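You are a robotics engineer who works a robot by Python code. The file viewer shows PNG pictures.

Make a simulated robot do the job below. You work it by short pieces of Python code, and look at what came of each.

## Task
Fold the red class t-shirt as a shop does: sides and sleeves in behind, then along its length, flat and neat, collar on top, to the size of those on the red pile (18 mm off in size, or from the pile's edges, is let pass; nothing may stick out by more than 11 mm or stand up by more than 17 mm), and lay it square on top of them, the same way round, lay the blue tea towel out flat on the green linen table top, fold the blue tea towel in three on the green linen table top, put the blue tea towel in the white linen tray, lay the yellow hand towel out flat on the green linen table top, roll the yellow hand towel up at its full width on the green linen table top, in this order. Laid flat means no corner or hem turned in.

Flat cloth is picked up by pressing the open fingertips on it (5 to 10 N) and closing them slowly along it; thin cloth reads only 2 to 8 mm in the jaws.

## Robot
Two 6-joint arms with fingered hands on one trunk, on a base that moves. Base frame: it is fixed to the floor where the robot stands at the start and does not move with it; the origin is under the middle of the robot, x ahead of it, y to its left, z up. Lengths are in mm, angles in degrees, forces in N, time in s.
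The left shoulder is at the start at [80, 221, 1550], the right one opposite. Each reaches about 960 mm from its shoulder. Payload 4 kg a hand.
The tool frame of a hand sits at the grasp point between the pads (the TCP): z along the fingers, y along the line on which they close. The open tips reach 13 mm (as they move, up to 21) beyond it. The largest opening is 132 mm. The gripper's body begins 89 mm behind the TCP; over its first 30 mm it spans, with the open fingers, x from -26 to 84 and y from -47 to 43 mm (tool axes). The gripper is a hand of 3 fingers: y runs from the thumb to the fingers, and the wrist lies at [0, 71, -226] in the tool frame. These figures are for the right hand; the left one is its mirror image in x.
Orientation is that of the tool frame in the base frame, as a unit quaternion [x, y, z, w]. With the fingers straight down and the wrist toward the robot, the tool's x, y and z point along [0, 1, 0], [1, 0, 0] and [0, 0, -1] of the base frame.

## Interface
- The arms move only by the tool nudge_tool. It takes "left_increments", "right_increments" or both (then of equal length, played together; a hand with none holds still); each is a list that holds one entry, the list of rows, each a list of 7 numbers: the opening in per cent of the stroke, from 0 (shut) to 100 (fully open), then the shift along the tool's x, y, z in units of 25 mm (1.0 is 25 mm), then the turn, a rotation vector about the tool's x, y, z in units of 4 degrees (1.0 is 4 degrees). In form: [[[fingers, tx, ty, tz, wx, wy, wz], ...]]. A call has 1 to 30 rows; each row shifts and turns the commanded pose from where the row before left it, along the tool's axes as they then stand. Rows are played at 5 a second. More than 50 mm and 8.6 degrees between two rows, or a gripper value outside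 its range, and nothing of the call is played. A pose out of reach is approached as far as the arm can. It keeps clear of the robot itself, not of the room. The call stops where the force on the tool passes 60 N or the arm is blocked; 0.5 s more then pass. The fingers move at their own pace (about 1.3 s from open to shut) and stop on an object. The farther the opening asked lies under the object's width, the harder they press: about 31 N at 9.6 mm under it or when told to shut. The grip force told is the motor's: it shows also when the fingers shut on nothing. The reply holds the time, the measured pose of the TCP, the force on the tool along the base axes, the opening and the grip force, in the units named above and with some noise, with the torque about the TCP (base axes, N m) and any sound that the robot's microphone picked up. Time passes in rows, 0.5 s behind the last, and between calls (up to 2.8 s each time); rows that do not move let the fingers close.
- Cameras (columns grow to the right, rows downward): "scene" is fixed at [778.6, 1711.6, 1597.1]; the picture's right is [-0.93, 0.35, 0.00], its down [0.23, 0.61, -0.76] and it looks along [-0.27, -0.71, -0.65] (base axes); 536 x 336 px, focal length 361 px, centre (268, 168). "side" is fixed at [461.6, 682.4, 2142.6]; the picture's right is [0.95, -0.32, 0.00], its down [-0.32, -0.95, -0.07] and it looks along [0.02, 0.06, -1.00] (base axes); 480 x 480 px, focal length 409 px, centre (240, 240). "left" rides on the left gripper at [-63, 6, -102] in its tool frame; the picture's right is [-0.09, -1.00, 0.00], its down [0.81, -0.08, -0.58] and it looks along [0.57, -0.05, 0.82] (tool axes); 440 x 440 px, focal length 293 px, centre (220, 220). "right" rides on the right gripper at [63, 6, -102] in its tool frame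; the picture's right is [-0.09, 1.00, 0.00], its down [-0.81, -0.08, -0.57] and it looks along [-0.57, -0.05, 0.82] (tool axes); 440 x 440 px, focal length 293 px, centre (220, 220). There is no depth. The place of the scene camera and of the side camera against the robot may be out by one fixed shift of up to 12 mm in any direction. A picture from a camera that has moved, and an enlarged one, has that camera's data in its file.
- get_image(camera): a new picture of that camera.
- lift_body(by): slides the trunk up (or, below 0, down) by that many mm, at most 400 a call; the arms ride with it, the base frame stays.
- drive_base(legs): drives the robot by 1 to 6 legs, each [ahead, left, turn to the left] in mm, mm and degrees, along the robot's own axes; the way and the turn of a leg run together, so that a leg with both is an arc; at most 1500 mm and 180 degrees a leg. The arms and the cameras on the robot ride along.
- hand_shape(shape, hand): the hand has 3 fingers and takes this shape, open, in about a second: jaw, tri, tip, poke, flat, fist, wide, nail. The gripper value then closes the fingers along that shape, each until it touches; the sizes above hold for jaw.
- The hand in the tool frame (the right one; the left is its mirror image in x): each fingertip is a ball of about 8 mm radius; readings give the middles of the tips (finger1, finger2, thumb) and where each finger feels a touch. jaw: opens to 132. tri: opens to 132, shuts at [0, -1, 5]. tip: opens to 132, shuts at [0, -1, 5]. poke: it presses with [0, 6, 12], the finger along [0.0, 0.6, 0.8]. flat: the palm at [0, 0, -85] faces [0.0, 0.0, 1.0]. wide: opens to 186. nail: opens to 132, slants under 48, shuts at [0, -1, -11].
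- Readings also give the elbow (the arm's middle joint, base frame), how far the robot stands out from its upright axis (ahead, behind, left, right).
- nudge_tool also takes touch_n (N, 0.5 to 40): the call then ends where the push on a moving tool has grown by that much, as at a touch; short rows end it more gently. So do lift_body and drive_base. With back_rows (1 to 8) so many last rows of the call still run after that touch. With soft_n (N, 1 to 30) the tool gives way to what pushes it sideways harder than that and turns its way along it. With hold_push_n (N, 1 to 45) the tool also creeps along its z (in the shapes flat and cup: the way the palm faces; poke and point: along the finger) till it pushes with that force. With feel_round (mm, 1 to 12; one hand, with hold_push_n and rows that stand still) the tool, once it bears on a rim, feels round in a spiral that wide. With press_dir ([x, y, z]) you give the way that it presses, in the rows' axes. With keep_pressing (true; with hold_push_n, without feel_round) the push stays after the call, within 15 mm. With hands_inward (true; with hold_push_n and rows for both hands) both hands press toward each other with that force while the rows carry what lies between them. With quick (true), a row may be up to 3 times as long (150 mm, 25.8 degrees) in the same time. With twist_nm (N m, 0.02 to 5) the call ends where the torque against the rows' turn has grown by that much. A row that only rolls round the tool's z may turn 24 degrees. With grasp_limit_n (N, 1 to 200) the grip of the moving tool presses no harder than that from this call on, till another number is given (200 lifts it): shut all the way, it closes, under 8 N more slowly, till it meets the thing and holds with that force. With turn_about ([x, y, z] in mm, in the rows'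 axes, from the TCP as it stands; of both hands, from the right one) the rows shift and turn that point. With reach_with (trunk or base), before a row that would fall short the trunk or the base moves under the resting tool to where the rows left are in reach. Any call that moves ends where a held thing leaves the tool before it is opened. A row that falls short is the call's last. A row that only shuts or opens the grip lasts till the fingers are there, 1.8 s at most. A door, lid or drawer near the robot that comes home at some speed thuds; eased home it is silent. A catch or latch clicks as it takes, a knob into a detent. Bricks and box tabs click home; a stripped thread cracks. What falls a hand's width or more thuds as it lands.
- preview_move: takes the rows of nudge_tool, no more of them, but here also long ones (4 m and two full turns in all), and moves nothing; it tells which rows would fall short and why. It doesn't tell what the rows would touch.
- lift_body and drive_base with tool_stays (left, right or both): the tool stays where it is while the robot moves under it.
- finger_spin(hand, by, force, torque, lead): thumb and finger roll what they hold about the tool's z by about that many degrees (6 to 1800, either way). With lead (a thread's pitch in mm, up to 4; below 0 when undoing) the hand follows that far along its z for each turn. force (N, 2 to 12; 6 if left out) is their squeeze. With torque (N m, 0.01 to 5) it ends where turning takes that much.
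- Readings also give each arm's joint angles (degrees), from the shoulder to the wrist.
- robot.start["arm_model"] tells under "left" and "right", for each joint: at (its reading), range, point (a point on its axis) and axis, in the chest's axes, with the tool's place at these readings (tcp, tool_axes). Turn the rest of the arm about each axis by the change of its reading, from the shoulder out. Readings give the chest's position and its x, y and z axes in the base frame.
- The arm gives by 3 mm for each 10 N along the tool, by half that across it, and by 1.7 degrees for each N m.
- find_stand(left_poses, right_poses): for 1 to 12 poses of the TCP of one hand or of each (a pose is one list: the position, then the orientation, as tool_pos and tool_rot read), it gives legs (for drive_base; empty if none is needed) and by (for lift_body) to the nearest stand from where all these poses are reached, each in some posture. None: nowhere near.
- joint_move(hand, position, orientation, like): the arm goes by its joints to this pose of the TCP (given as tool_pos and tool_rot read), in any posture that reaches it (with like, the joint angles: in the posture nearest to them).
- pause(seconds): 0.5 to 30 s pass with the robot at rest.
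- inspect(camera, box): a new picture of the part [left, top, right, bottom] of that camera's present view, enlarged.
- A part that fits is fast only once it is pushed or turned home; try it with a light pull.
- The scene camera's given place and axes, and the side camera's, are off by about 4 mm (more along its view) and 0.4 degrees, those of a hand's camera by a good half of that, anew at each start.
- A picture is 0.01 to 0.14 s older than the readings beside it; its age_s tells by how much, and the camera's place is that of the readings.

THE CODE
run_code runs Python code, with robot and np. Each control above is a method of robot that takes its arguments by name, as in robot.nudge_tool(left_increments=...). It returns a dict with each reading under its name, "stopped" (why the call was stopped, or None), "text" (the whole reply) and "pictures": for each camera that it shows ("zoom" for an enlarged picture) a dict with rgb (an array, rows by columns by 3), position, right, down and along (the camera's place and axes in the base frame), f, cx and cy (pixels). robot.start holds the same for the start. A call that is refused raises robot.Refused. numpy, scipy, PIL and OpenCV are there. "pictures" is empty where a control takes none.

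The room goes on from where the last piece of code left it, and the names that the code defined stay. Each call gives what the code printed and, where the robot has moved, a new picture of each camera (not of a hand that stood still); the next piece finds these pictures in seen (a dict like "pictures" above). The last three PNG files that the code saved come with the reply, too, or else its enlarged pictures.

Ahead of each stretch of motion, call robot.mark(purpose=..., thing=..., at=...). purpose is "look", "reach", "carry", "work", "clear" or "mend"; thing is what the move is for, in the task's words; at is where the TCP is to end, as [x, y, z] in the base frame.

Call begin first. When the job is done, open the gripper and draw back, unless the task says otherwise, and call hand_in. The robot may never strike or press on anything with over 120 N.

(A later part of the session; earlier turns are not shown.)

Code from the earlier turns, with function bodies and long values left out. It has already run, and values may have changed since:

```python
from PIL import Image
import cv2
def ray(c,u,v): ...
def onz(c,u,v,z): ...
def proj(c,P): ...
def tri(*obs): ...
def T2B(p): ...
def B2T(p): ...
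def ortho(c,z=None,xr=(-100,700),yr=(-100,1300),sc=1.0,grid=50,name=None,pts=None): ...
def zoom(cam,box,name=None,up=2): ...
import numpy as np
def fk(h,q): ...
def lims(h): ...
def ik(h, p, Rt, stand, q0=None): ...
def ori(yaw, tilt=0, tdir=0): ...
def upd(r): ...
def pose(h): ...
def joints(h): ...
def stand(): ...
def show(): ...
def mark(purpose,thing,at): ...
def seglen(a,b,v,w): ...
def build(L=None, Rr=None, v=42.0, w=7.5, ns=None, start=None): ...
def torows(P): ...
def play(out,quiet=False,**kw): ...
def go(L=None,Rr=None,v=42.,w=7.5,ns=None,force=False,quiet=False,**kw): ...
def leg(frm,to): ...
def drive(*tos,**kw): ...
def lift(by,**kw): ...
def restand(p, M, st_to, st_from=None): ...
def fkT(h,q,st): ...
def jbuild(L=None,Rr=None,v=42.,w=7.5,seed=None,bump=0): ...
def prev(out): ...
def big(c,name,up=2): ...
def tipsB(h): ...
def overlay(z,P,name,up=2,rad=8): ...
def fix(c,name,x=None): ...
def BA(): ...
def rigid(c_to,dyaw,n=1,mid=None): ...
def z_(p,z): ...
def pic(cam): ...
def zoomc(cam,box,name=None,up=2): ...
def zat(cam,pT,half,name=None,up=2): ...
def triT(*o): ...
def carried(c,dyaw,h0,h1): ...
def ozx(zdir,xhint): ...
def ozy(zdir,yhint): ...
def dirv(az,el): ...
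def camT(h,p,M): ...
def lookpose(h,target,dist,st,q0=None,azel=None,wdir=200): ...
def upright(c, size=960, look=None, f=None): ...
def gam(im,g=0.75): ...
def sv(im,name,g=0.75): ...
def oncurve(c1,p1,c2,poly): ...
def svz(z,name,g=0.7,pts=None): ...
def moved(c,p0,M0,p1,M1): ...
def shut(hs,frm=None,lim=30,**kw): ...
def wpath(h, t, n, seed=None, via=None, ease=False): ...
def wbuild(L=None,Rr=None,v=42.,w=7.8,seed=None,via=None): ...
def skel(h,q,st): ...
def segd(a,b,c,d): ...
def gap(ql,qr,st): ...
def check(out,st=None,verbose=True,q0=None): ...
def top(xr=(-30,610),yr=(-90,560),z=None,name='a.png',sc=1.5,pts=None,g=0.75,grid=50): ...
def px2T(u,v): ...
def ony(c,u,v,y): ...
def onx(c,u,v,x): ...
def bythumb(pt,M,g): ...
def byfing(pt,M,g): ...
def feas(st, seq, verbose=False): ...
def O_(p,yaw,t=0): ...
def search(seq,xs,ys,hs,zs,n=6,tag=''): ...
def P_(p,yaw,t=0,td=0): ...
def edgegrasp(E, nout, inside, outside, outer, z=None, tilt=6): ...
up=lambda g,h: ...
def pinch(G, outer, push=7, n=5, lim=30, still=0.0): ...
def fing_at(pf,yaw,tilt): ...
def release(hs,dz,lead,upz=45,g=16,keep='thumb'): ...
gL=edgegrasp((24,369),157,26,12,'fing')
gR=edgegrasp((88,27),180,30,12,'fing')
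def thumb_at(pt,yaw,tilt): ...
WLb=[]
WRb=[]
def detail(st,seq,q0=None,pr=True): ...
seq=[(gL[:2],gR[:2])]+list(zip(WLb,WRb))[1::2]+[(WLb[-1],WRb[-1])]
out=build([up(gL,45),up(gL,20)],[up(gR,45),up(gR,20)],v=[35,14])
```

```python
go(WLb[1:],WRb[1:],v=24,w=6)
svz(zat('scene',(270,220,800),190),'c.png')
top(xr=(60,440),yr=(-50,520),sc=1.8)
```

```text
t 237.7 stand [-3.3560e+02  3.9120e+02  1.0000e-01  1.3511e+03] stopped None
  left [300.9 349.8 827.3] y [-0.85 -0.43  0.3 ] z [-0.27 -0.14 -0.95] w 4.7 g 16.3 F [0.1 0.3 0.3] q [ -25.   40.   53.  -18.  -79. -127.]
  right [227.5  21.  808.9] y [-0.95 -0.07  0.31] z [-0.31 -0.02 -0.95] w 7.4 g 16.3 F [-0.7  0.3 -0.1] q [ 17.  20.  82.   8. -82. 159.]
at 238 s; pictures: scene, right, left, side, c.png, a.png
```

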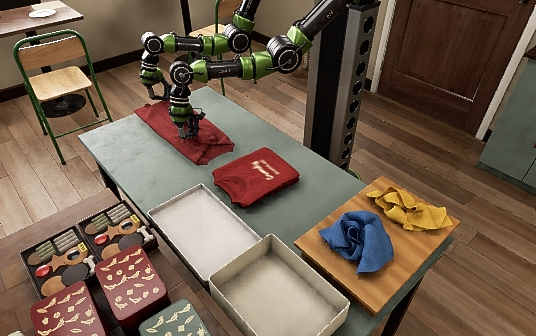

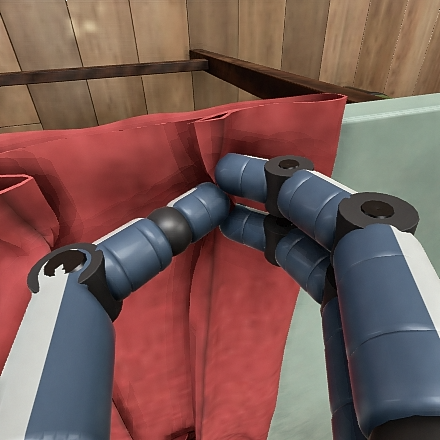

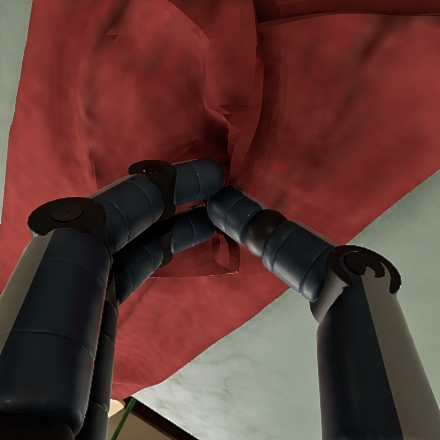

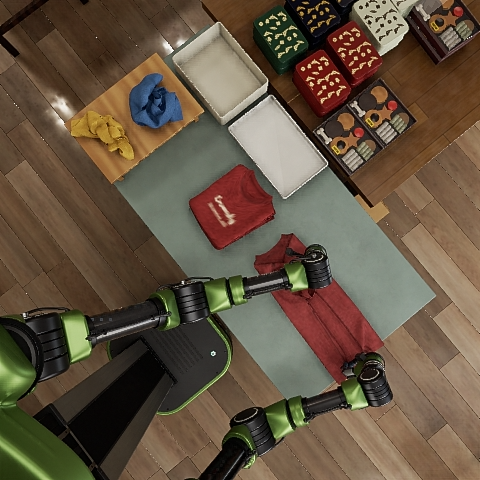

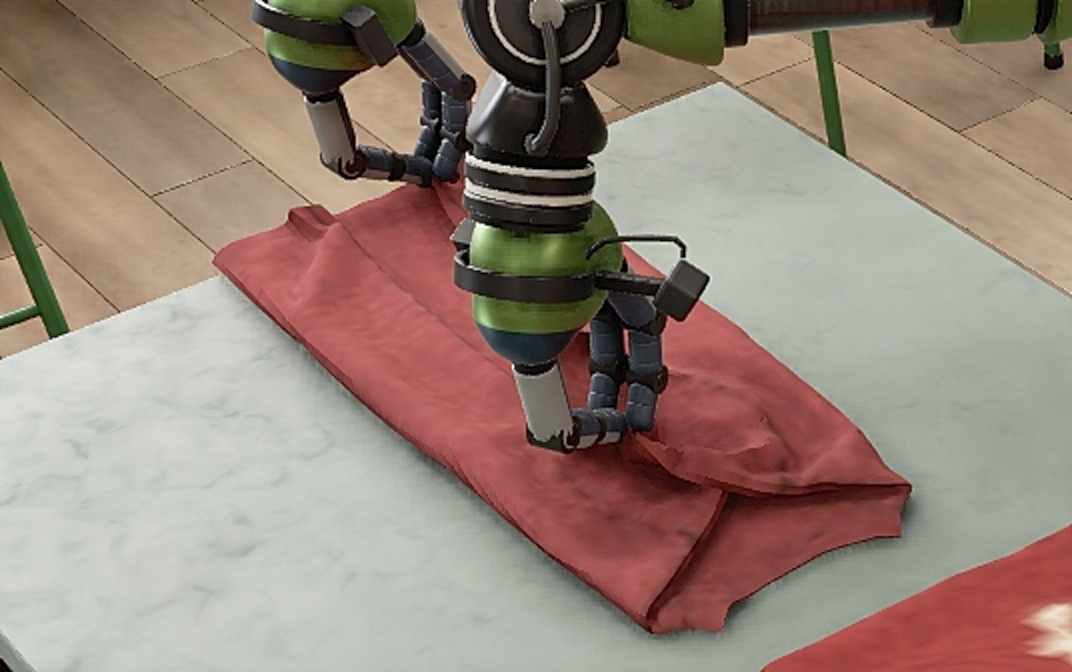

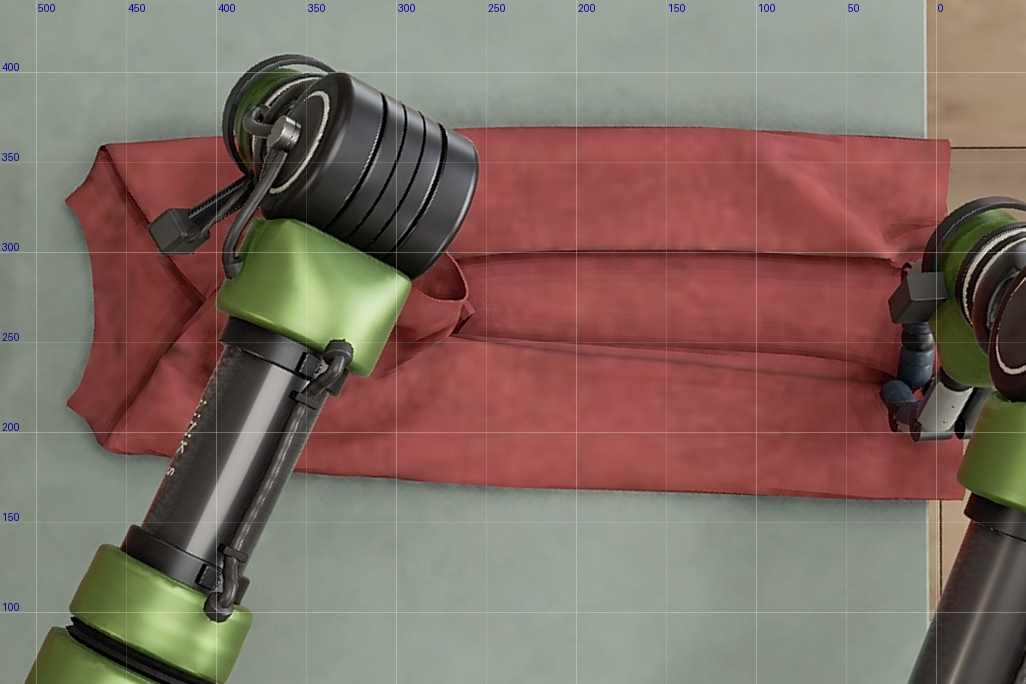

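```python
pl,Ml=pose('left');pr,Mr=pose('right')
go([((262,366,868),),((285,369,845),),((298,368,826),)],[(pr+[-2,0,4],),(pr+[4,0,2],),(pr+[10,-1,0],)],v=14)
svz(zat('scene',(270,300,800),150),'c.png')
top(xr=(60,440),yr=(-50,520),sc=1.8)
```

```text
t 240.7 stand [-3.3560e+02  3.9120e+02  1.0000e-01  1.3511e+03] stopped None
  left [298.  368.  826.7] y [-0.85 -0.43  0.3 ] z [-0.27 -0.14 -0.95] w 4.7 g 16.7 F [-0.2 -0.2  0.5] q [ -24.   38.   57.  -18.  -80. -128.]
  right [238.2  20.6 808.5] y [-0.95 -0.07  0.31] z [-0.31 -0.02 -0.95] w 7.4 g 15.9 F [ 0.2 -0.9  0.5] q [ 17.  22.  80.   8. -81. 159.]
at 241 s; pictures: scene, right, left, side, c.png, a.png
```

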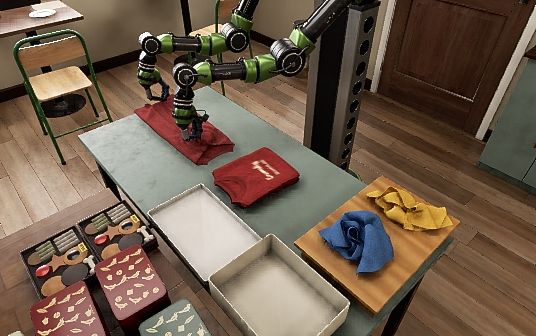

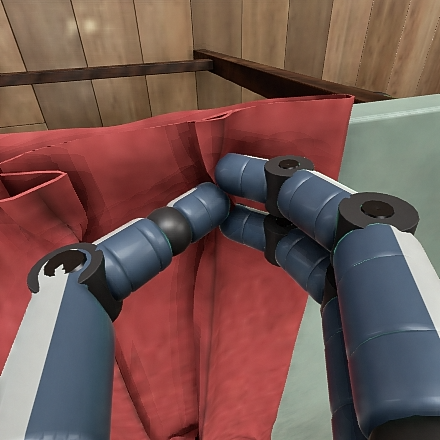

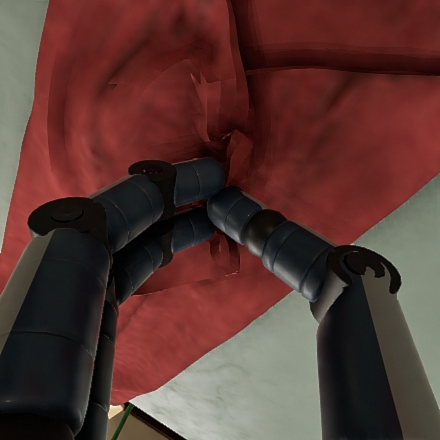

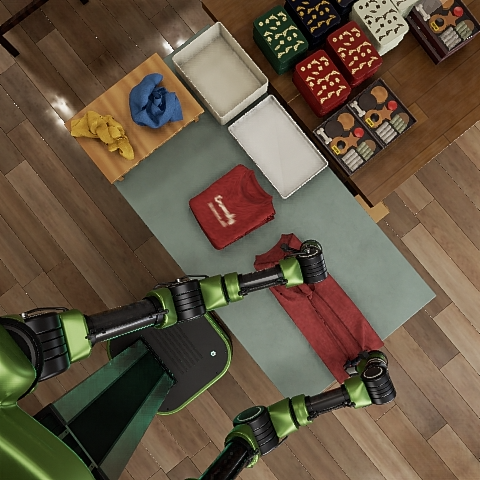

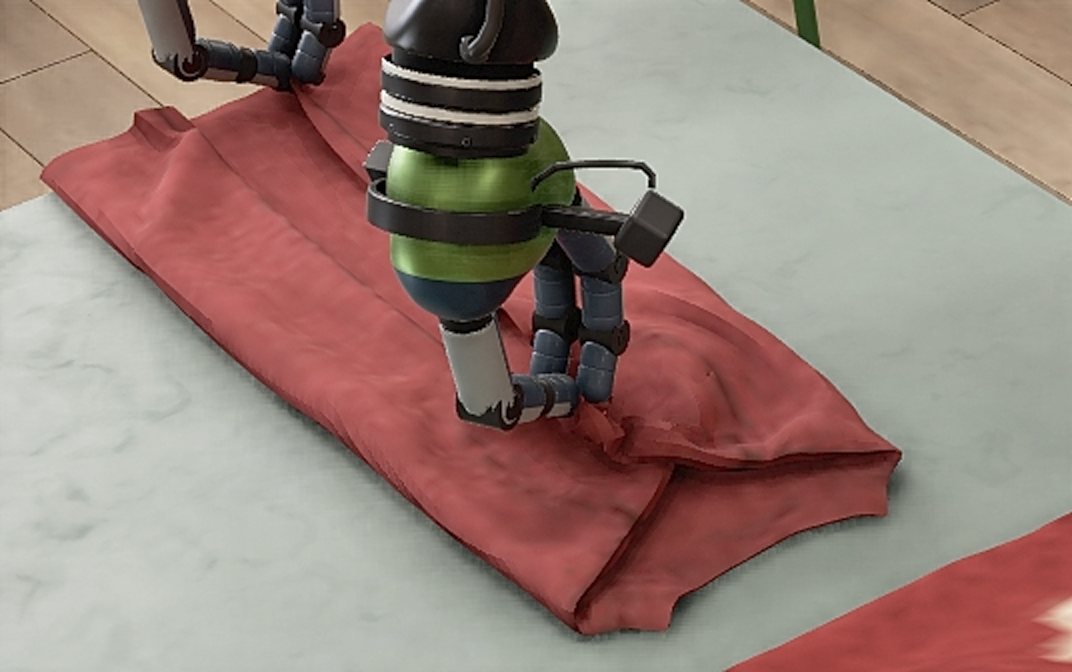

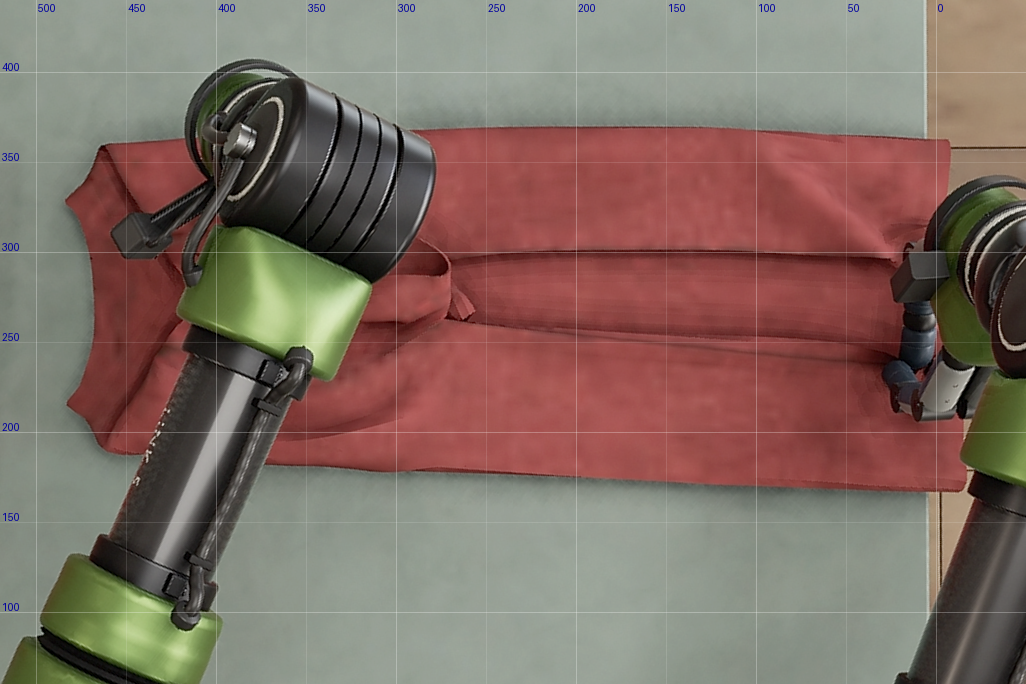

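```python
mark('mend','red class t-shirt, near side fold',(265,190,815))
def arcB(th,RL,yL,RR):
    c_,s_=np.cos(np.radians(th)),np.sin(np.radians(th));f=th/180
    yl=np.interp(th,[12,30,55,85,115,145,170],[158,161,168,180,192,200,204]);tl=np.interp(th,[12,30,55,85,115,145,170],[-4,0,5,10,15,18,18])
    ML_=ori(yl,tl,yl);MR_=ori(180+th/40,tl,180+th/40)
    return (np.array([176-RL*c_,yL,797+(RL-6)*s_+4*f]),ML_),(np.array([169-RR*c_,26-5*f,797+44*s_+3*f]),MR_)
back=[arcB(t,r_,360,rr) for t,r_,rr in [(140,112,62),(105,114,56),(70,120,56),(40,126,57),(18,130,58)]]
go([b[0] for b in back],[b[1] for b in back],v=26,w=7)
top(xr=(-20,440),yr=(-50,520),sc=1.6,name='b.png');svz(zat('scene',(170,300,800),150),'c.png')
```

```text
t 244.1 stand [-3.3560e+02  3.9120e+02  1.0000e-01  1.3504e+03] stopped None
  left [ 52.  359.8 837.1] y [-0.93  0.36 -0.04] z [ 0.04 -0.02 -1.  ] w 4.6 g 15.7 F [ 0.2 -0.5 -0.8] q [ -43.   -8.  119.  -16.  -71. -158.]
  right [114.8  24.9 812. ] y [-1.   -0.01 -0.04] z [ 0.04 -0.   -1.  ] w 7.4 g 15.9 F [-0.2 -0.6  0.7] q [ 26.  -8. 115.  19. -68. 152.]
at 244 s; pictures: scene, right, left, side, b.png, c.png
```

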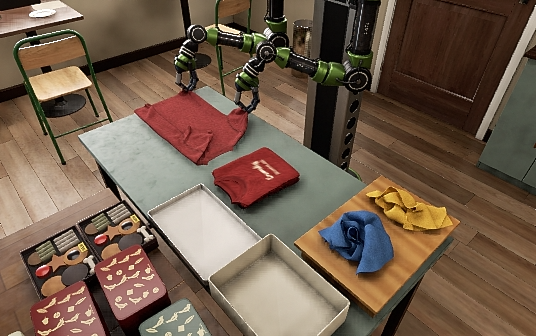

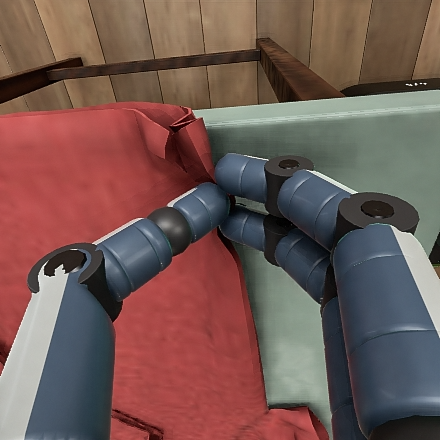

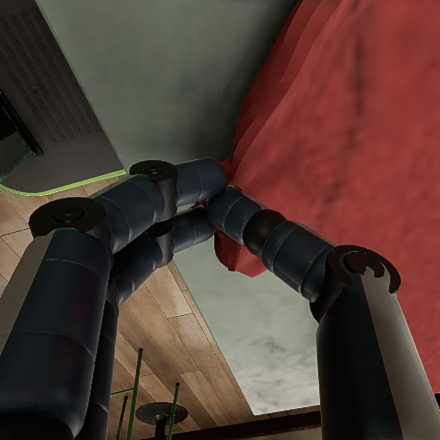

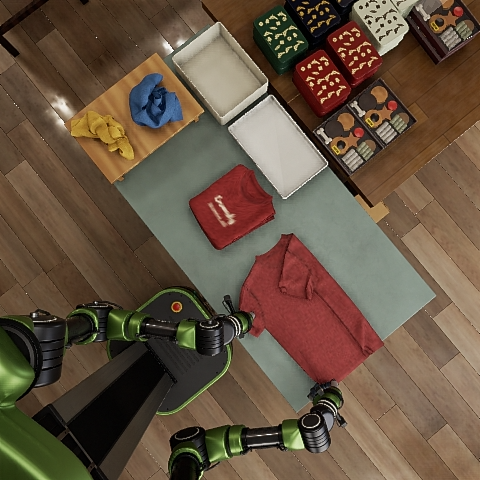

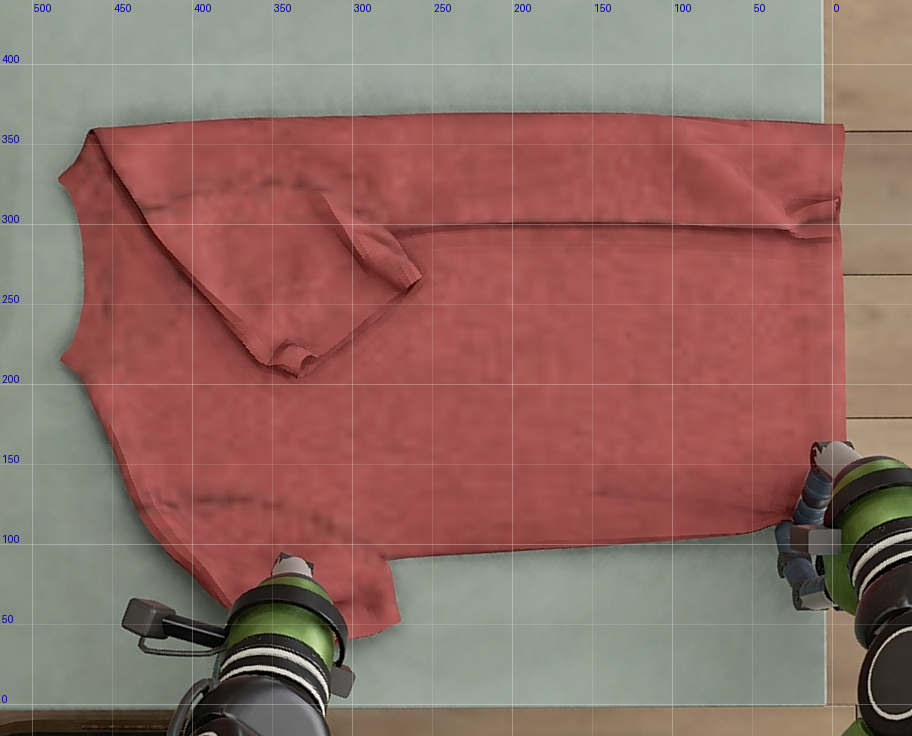

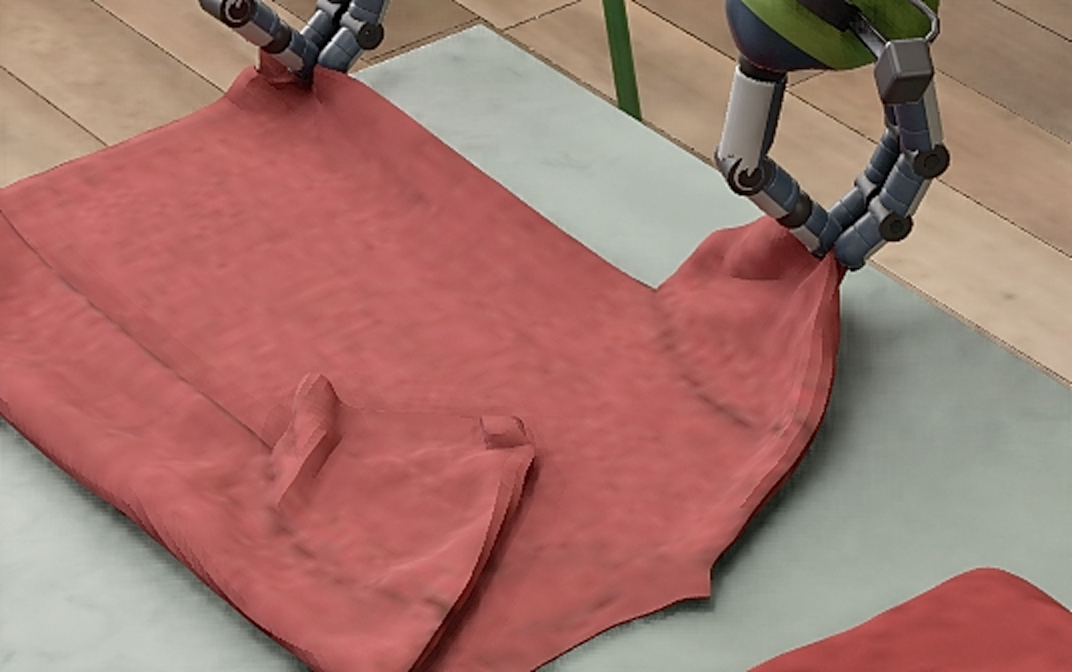

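```python
mark('work','red class t-shirt, fold the near side in',(260,190,815))
fw=[arcB(t,r_,y_,rr) for t,r_,y_,rr in [(40,118,360,55),(70,106,360,54),(100,100,359,56),(130,100,358,60),(155,102,357,63),(170,106,356,66)]]
go([b[0] for b in fw],[b[1] for b in fw],v=24,w=7)
top(xr=(60,440),yr=(-50,520),sc=1.8);svz(zat('scene',(270,300,800),150),'c.png')
```

```text
t 248.0 stand [-3.3560e+02  3.9120e+02  1.0000e-01  1.3495e+03] stopped None
  left [281.5 356.7 817.8] y [-0.87 -0.38  0.31] z [-0.28 -0.12 -0.95] w 4.4 g 16.1 F [-0.7  0.3  0. ] q [ -25.   35.   59.  -17.  -80. -130.]
  right [233.3  20.6 806.1] y [-0.95 -0.07  0.31] z [-0.31 -0.02 -0.95] w 7.4 g 15.9 F [ 0.4 -0.3  0.5] q [ 17.  21.  81.   8. -81. 159.]
at 249 s; pictures: scene, right, left, side, a.png, c.png
```

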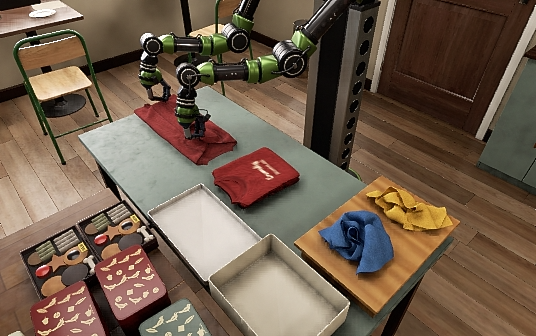

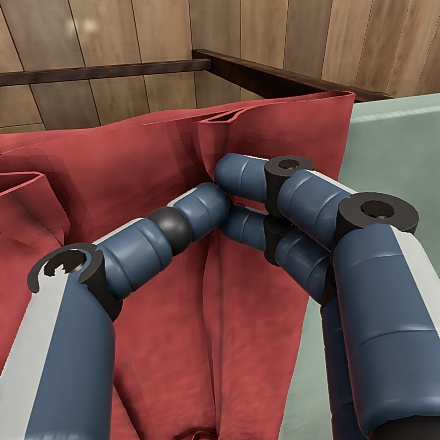

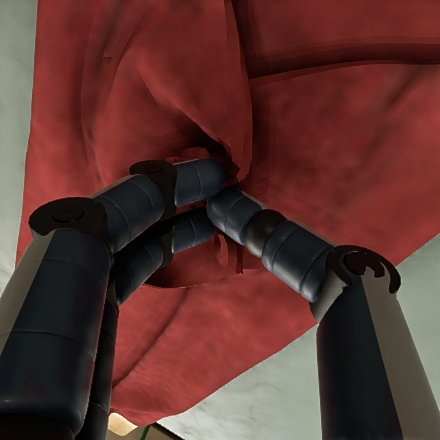

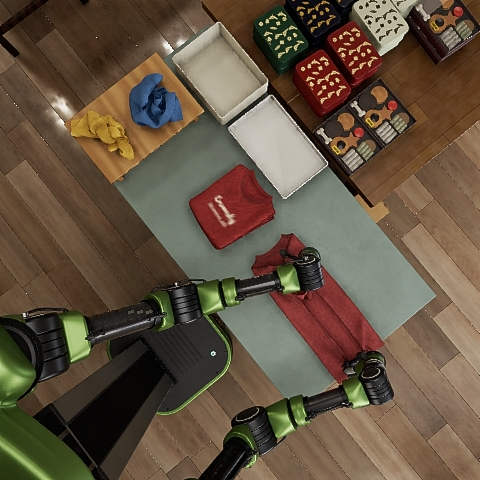

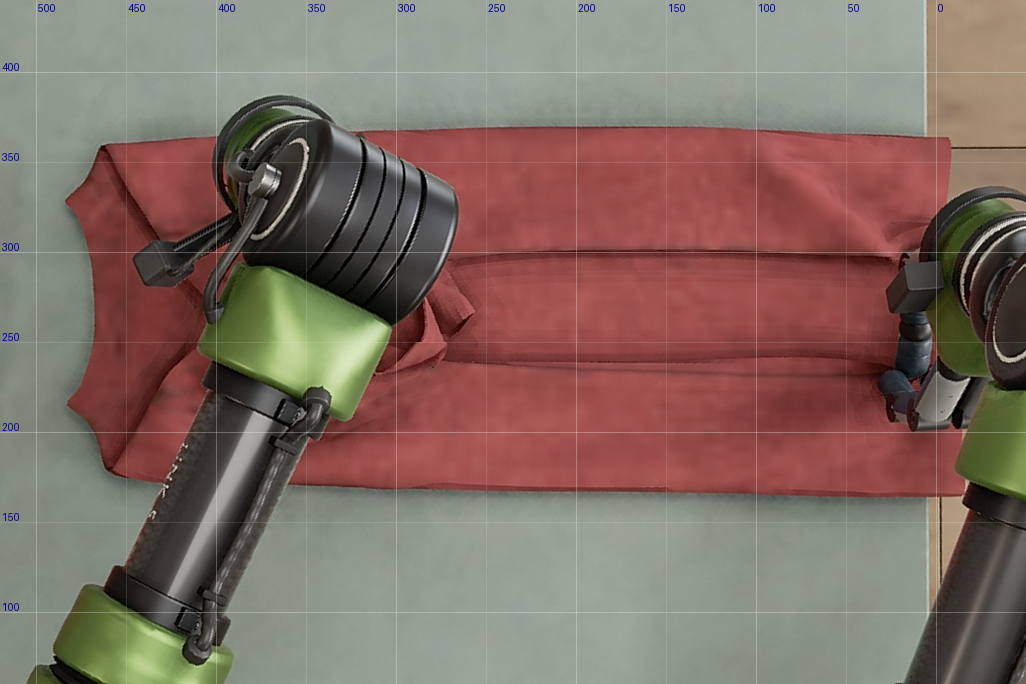

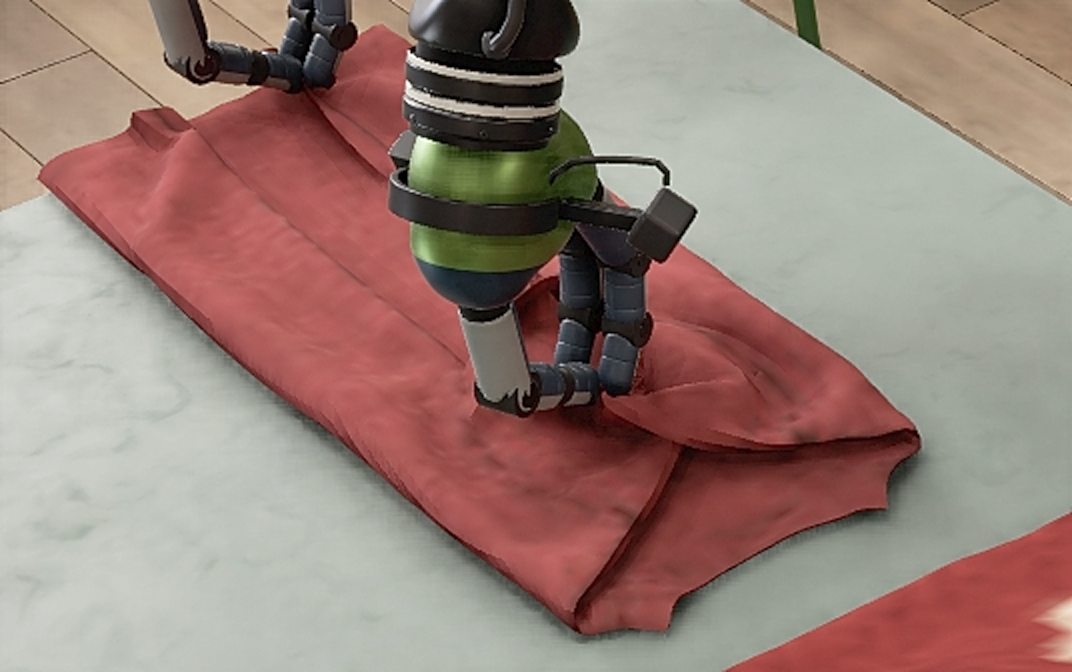

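```python
pl,Ml=pose('left');pr,Mr=pose('right')
go([(pl+[10,5,-1],)],[(pr+[14,-2,0],)],v=7,quiet=True)
mark('clear','red class t-shirt',(300,190,870))
release(['left','right'],{'left':-5,'right':-2},16,upz=60,keep='fing')
top(xr=(60,440),yr=(-50,520),sc=1.8);svz(zat('scene',(270,250,800),170),'c.png')
```

```text
t 253.9 stand [-3.356e+02  3.912e+02  1.000e-01  1.351e+03] stopped None
  left [322.9 376.  875.1] y [-0.87 -0.38  0.31] z [-0.28 -0.12 -0.95] w 22.3 g 0.0 F [ 0.5  1.2 -0.3] q [ -22.   42.   57.  -16.  -83. -135.]
  right [283.3  21.2 867.4] y [-0.95 -0.07  0.31] z [-0.31 -0.02 -0.95] w 19.9 g 0.1 F [ 0.7 -0.3  0.1] q [ 15.  30.  77.   7. -86. 162.]
at 254 s; pictures: scene, right, left, side, a.png, c.png
```

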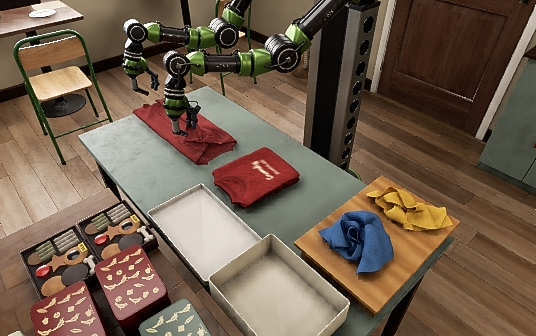

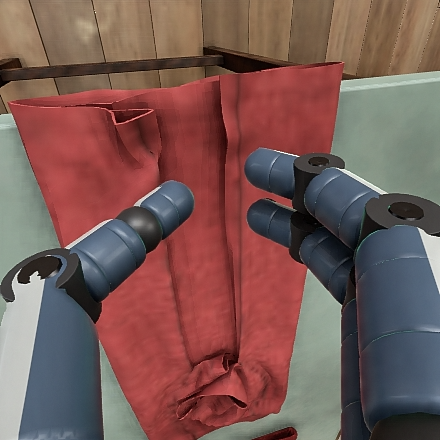

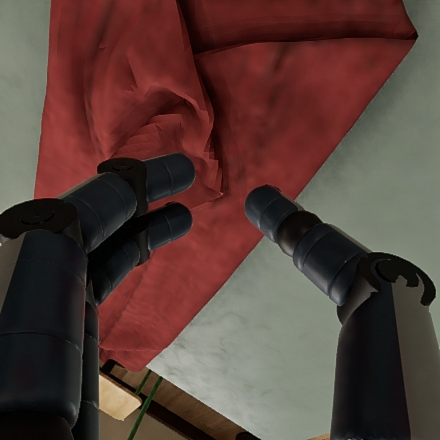

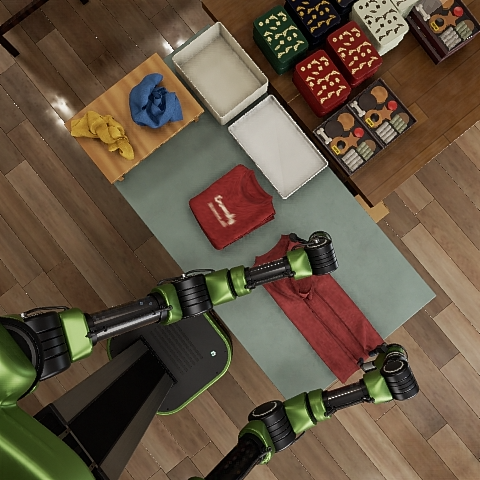

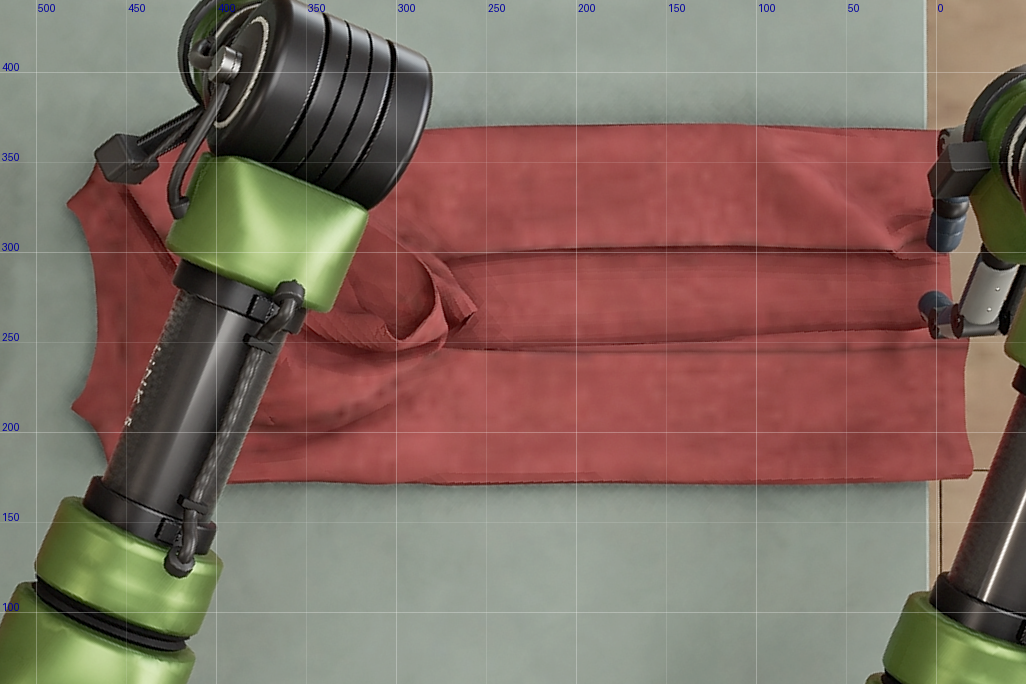

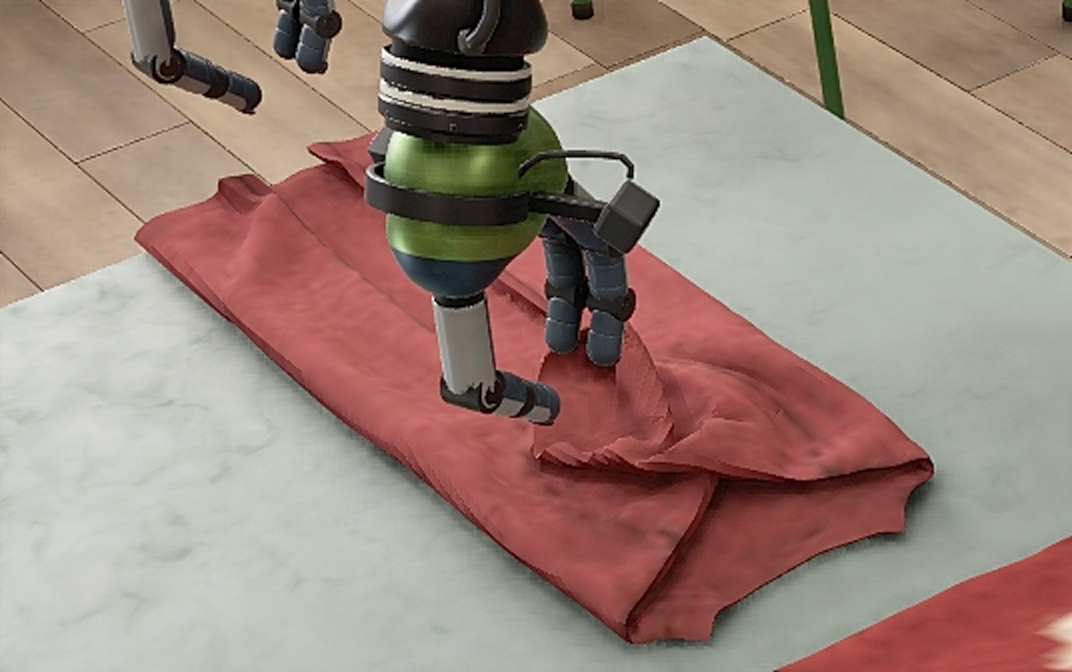

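```python
zr=zoomc('right',[140,320,310,440]);ur=upright(zr);sv(ur['rgb2'],'a.png',0.8)
zl=zoomc('left',[60,20,300,260]);svz(zl,'b.png',0.55)
zb=zat('scene',(280,330,800),70);svz(zb,'c.png')
```

```text
at 254 s; pictures: a.png, b.png, c.png
```

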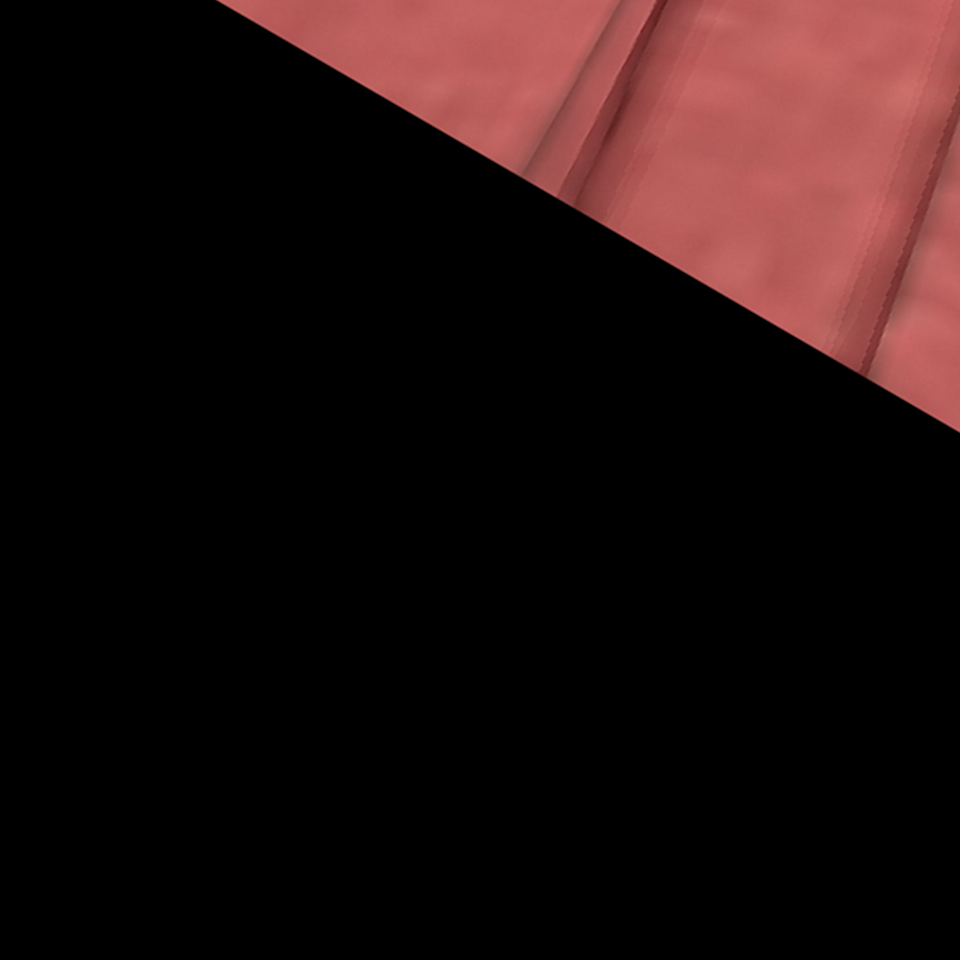

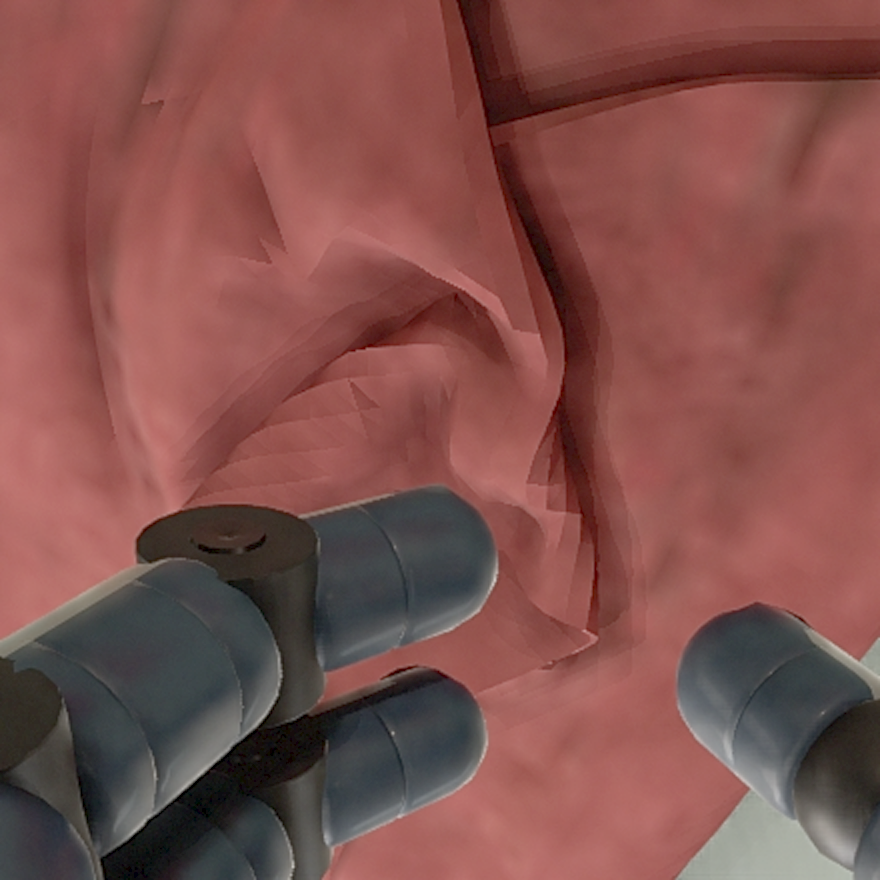

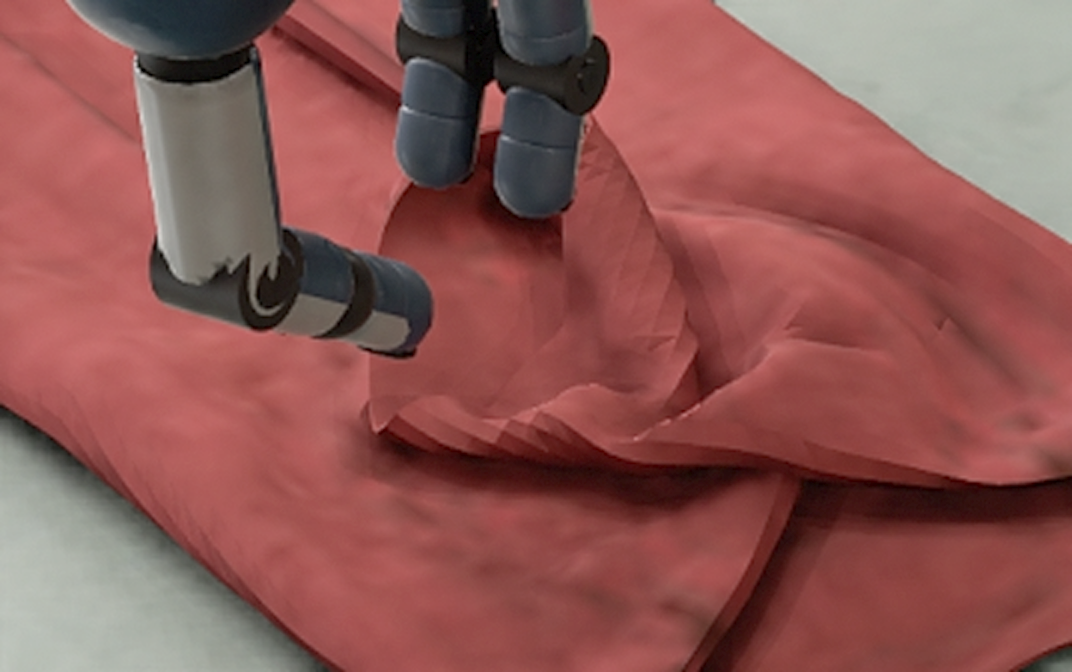

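```python
zr=zoomc('right',[160,330,290,440]);im=gam(cv2.resize(zr['rgb'],None,fx=2,fy=2,interpolation=cv2.INTER_CUBIC),0.9);Image.fromarray(im[::-1,::-1]).save('a.png')
top(xr=(200,340),yr=(240,380),sc=6,name='b.png',grid=20,z=800)
```

```text
at 254 s; pictures: a.png, b.png
```

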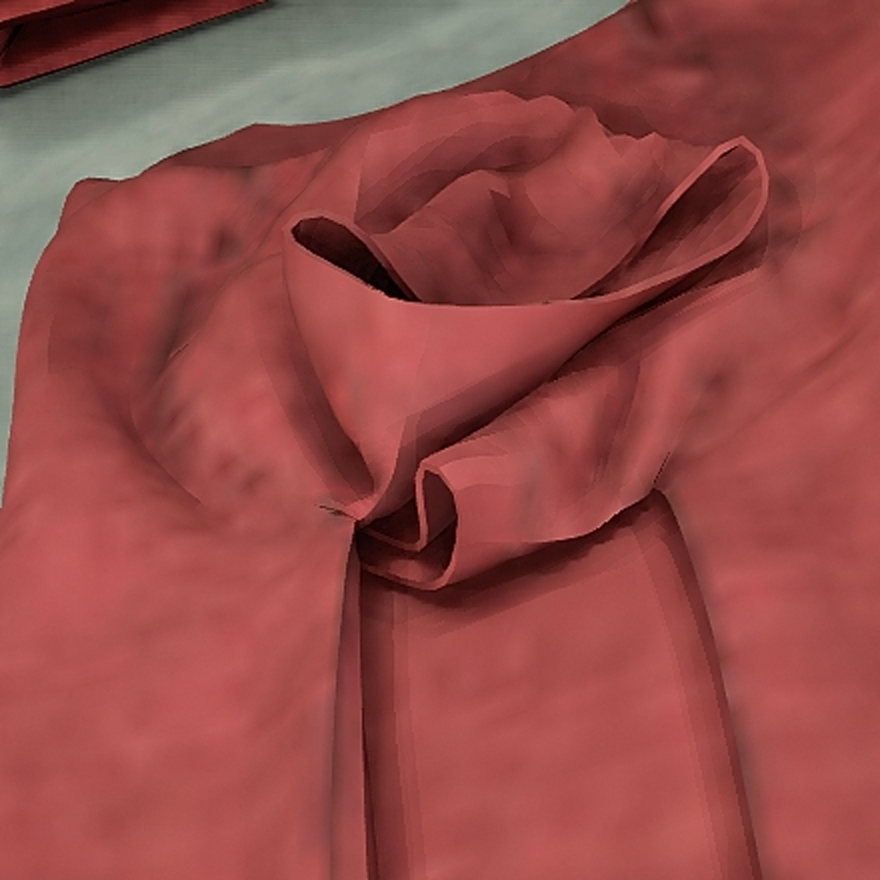

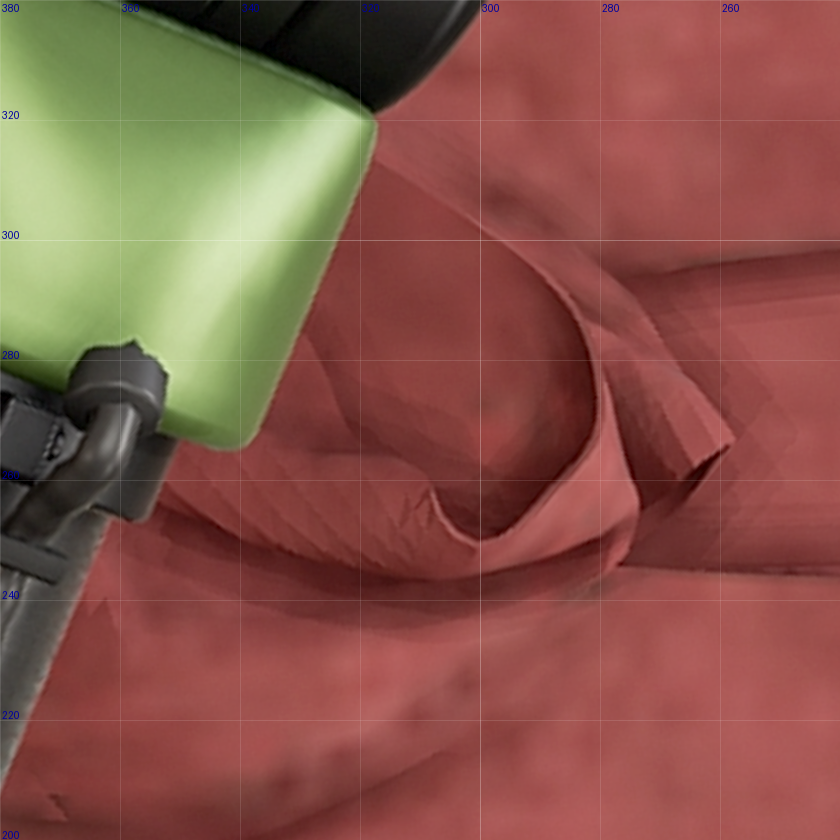

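```python
mark('mend','red class t-shirt, sleeve lying flat',(276,245,820))
Mv=ori(192,0,0)
go([((285,345,850),Mv,8),((274,328,823),Mv,8),((274,290,822),Mv,8),((280,248,819),Mv,8),((282,238,860),Mv,8)],v=[25,16,13,13,25])
zr=zoomc('right',[150,300,300,440]);im=gam(cv2.resize(zr['rgb'],None,fx=2,fy=2,interpolation=cv2.INTER_CUBIC),0.9);Image.fromarray(im[::-1,::-1]).save('a.png')
zb=zat('scene',(280,320,800),80);svz(zb,'c.png')
```

```text
t 257.4 stand [-3.3560e+02  3.9120e+02  1.0000e-01  1.3514e+03] stopped None
  left [282.  238.9 858.9] y [-0.98 -0.21 -0.  ] z [ 0. -0. -1.] w 11.1 g 0.0 F [-0.4  0.6 -0.4] q [ -40.   38.   60.  -32.  -73. -125.]
  right [283.2  21.1 867.3] y [-0.95 -0.07  0.31] z [-0.31 -0.02 -0.95] w 19.9 g 0.1 F [ 0.3 -0.1 -0.7] q [ 15.  30.  77.   7. -86. 162.]
at 257 s; pictures: scene, left, side, a.png, c.png
```

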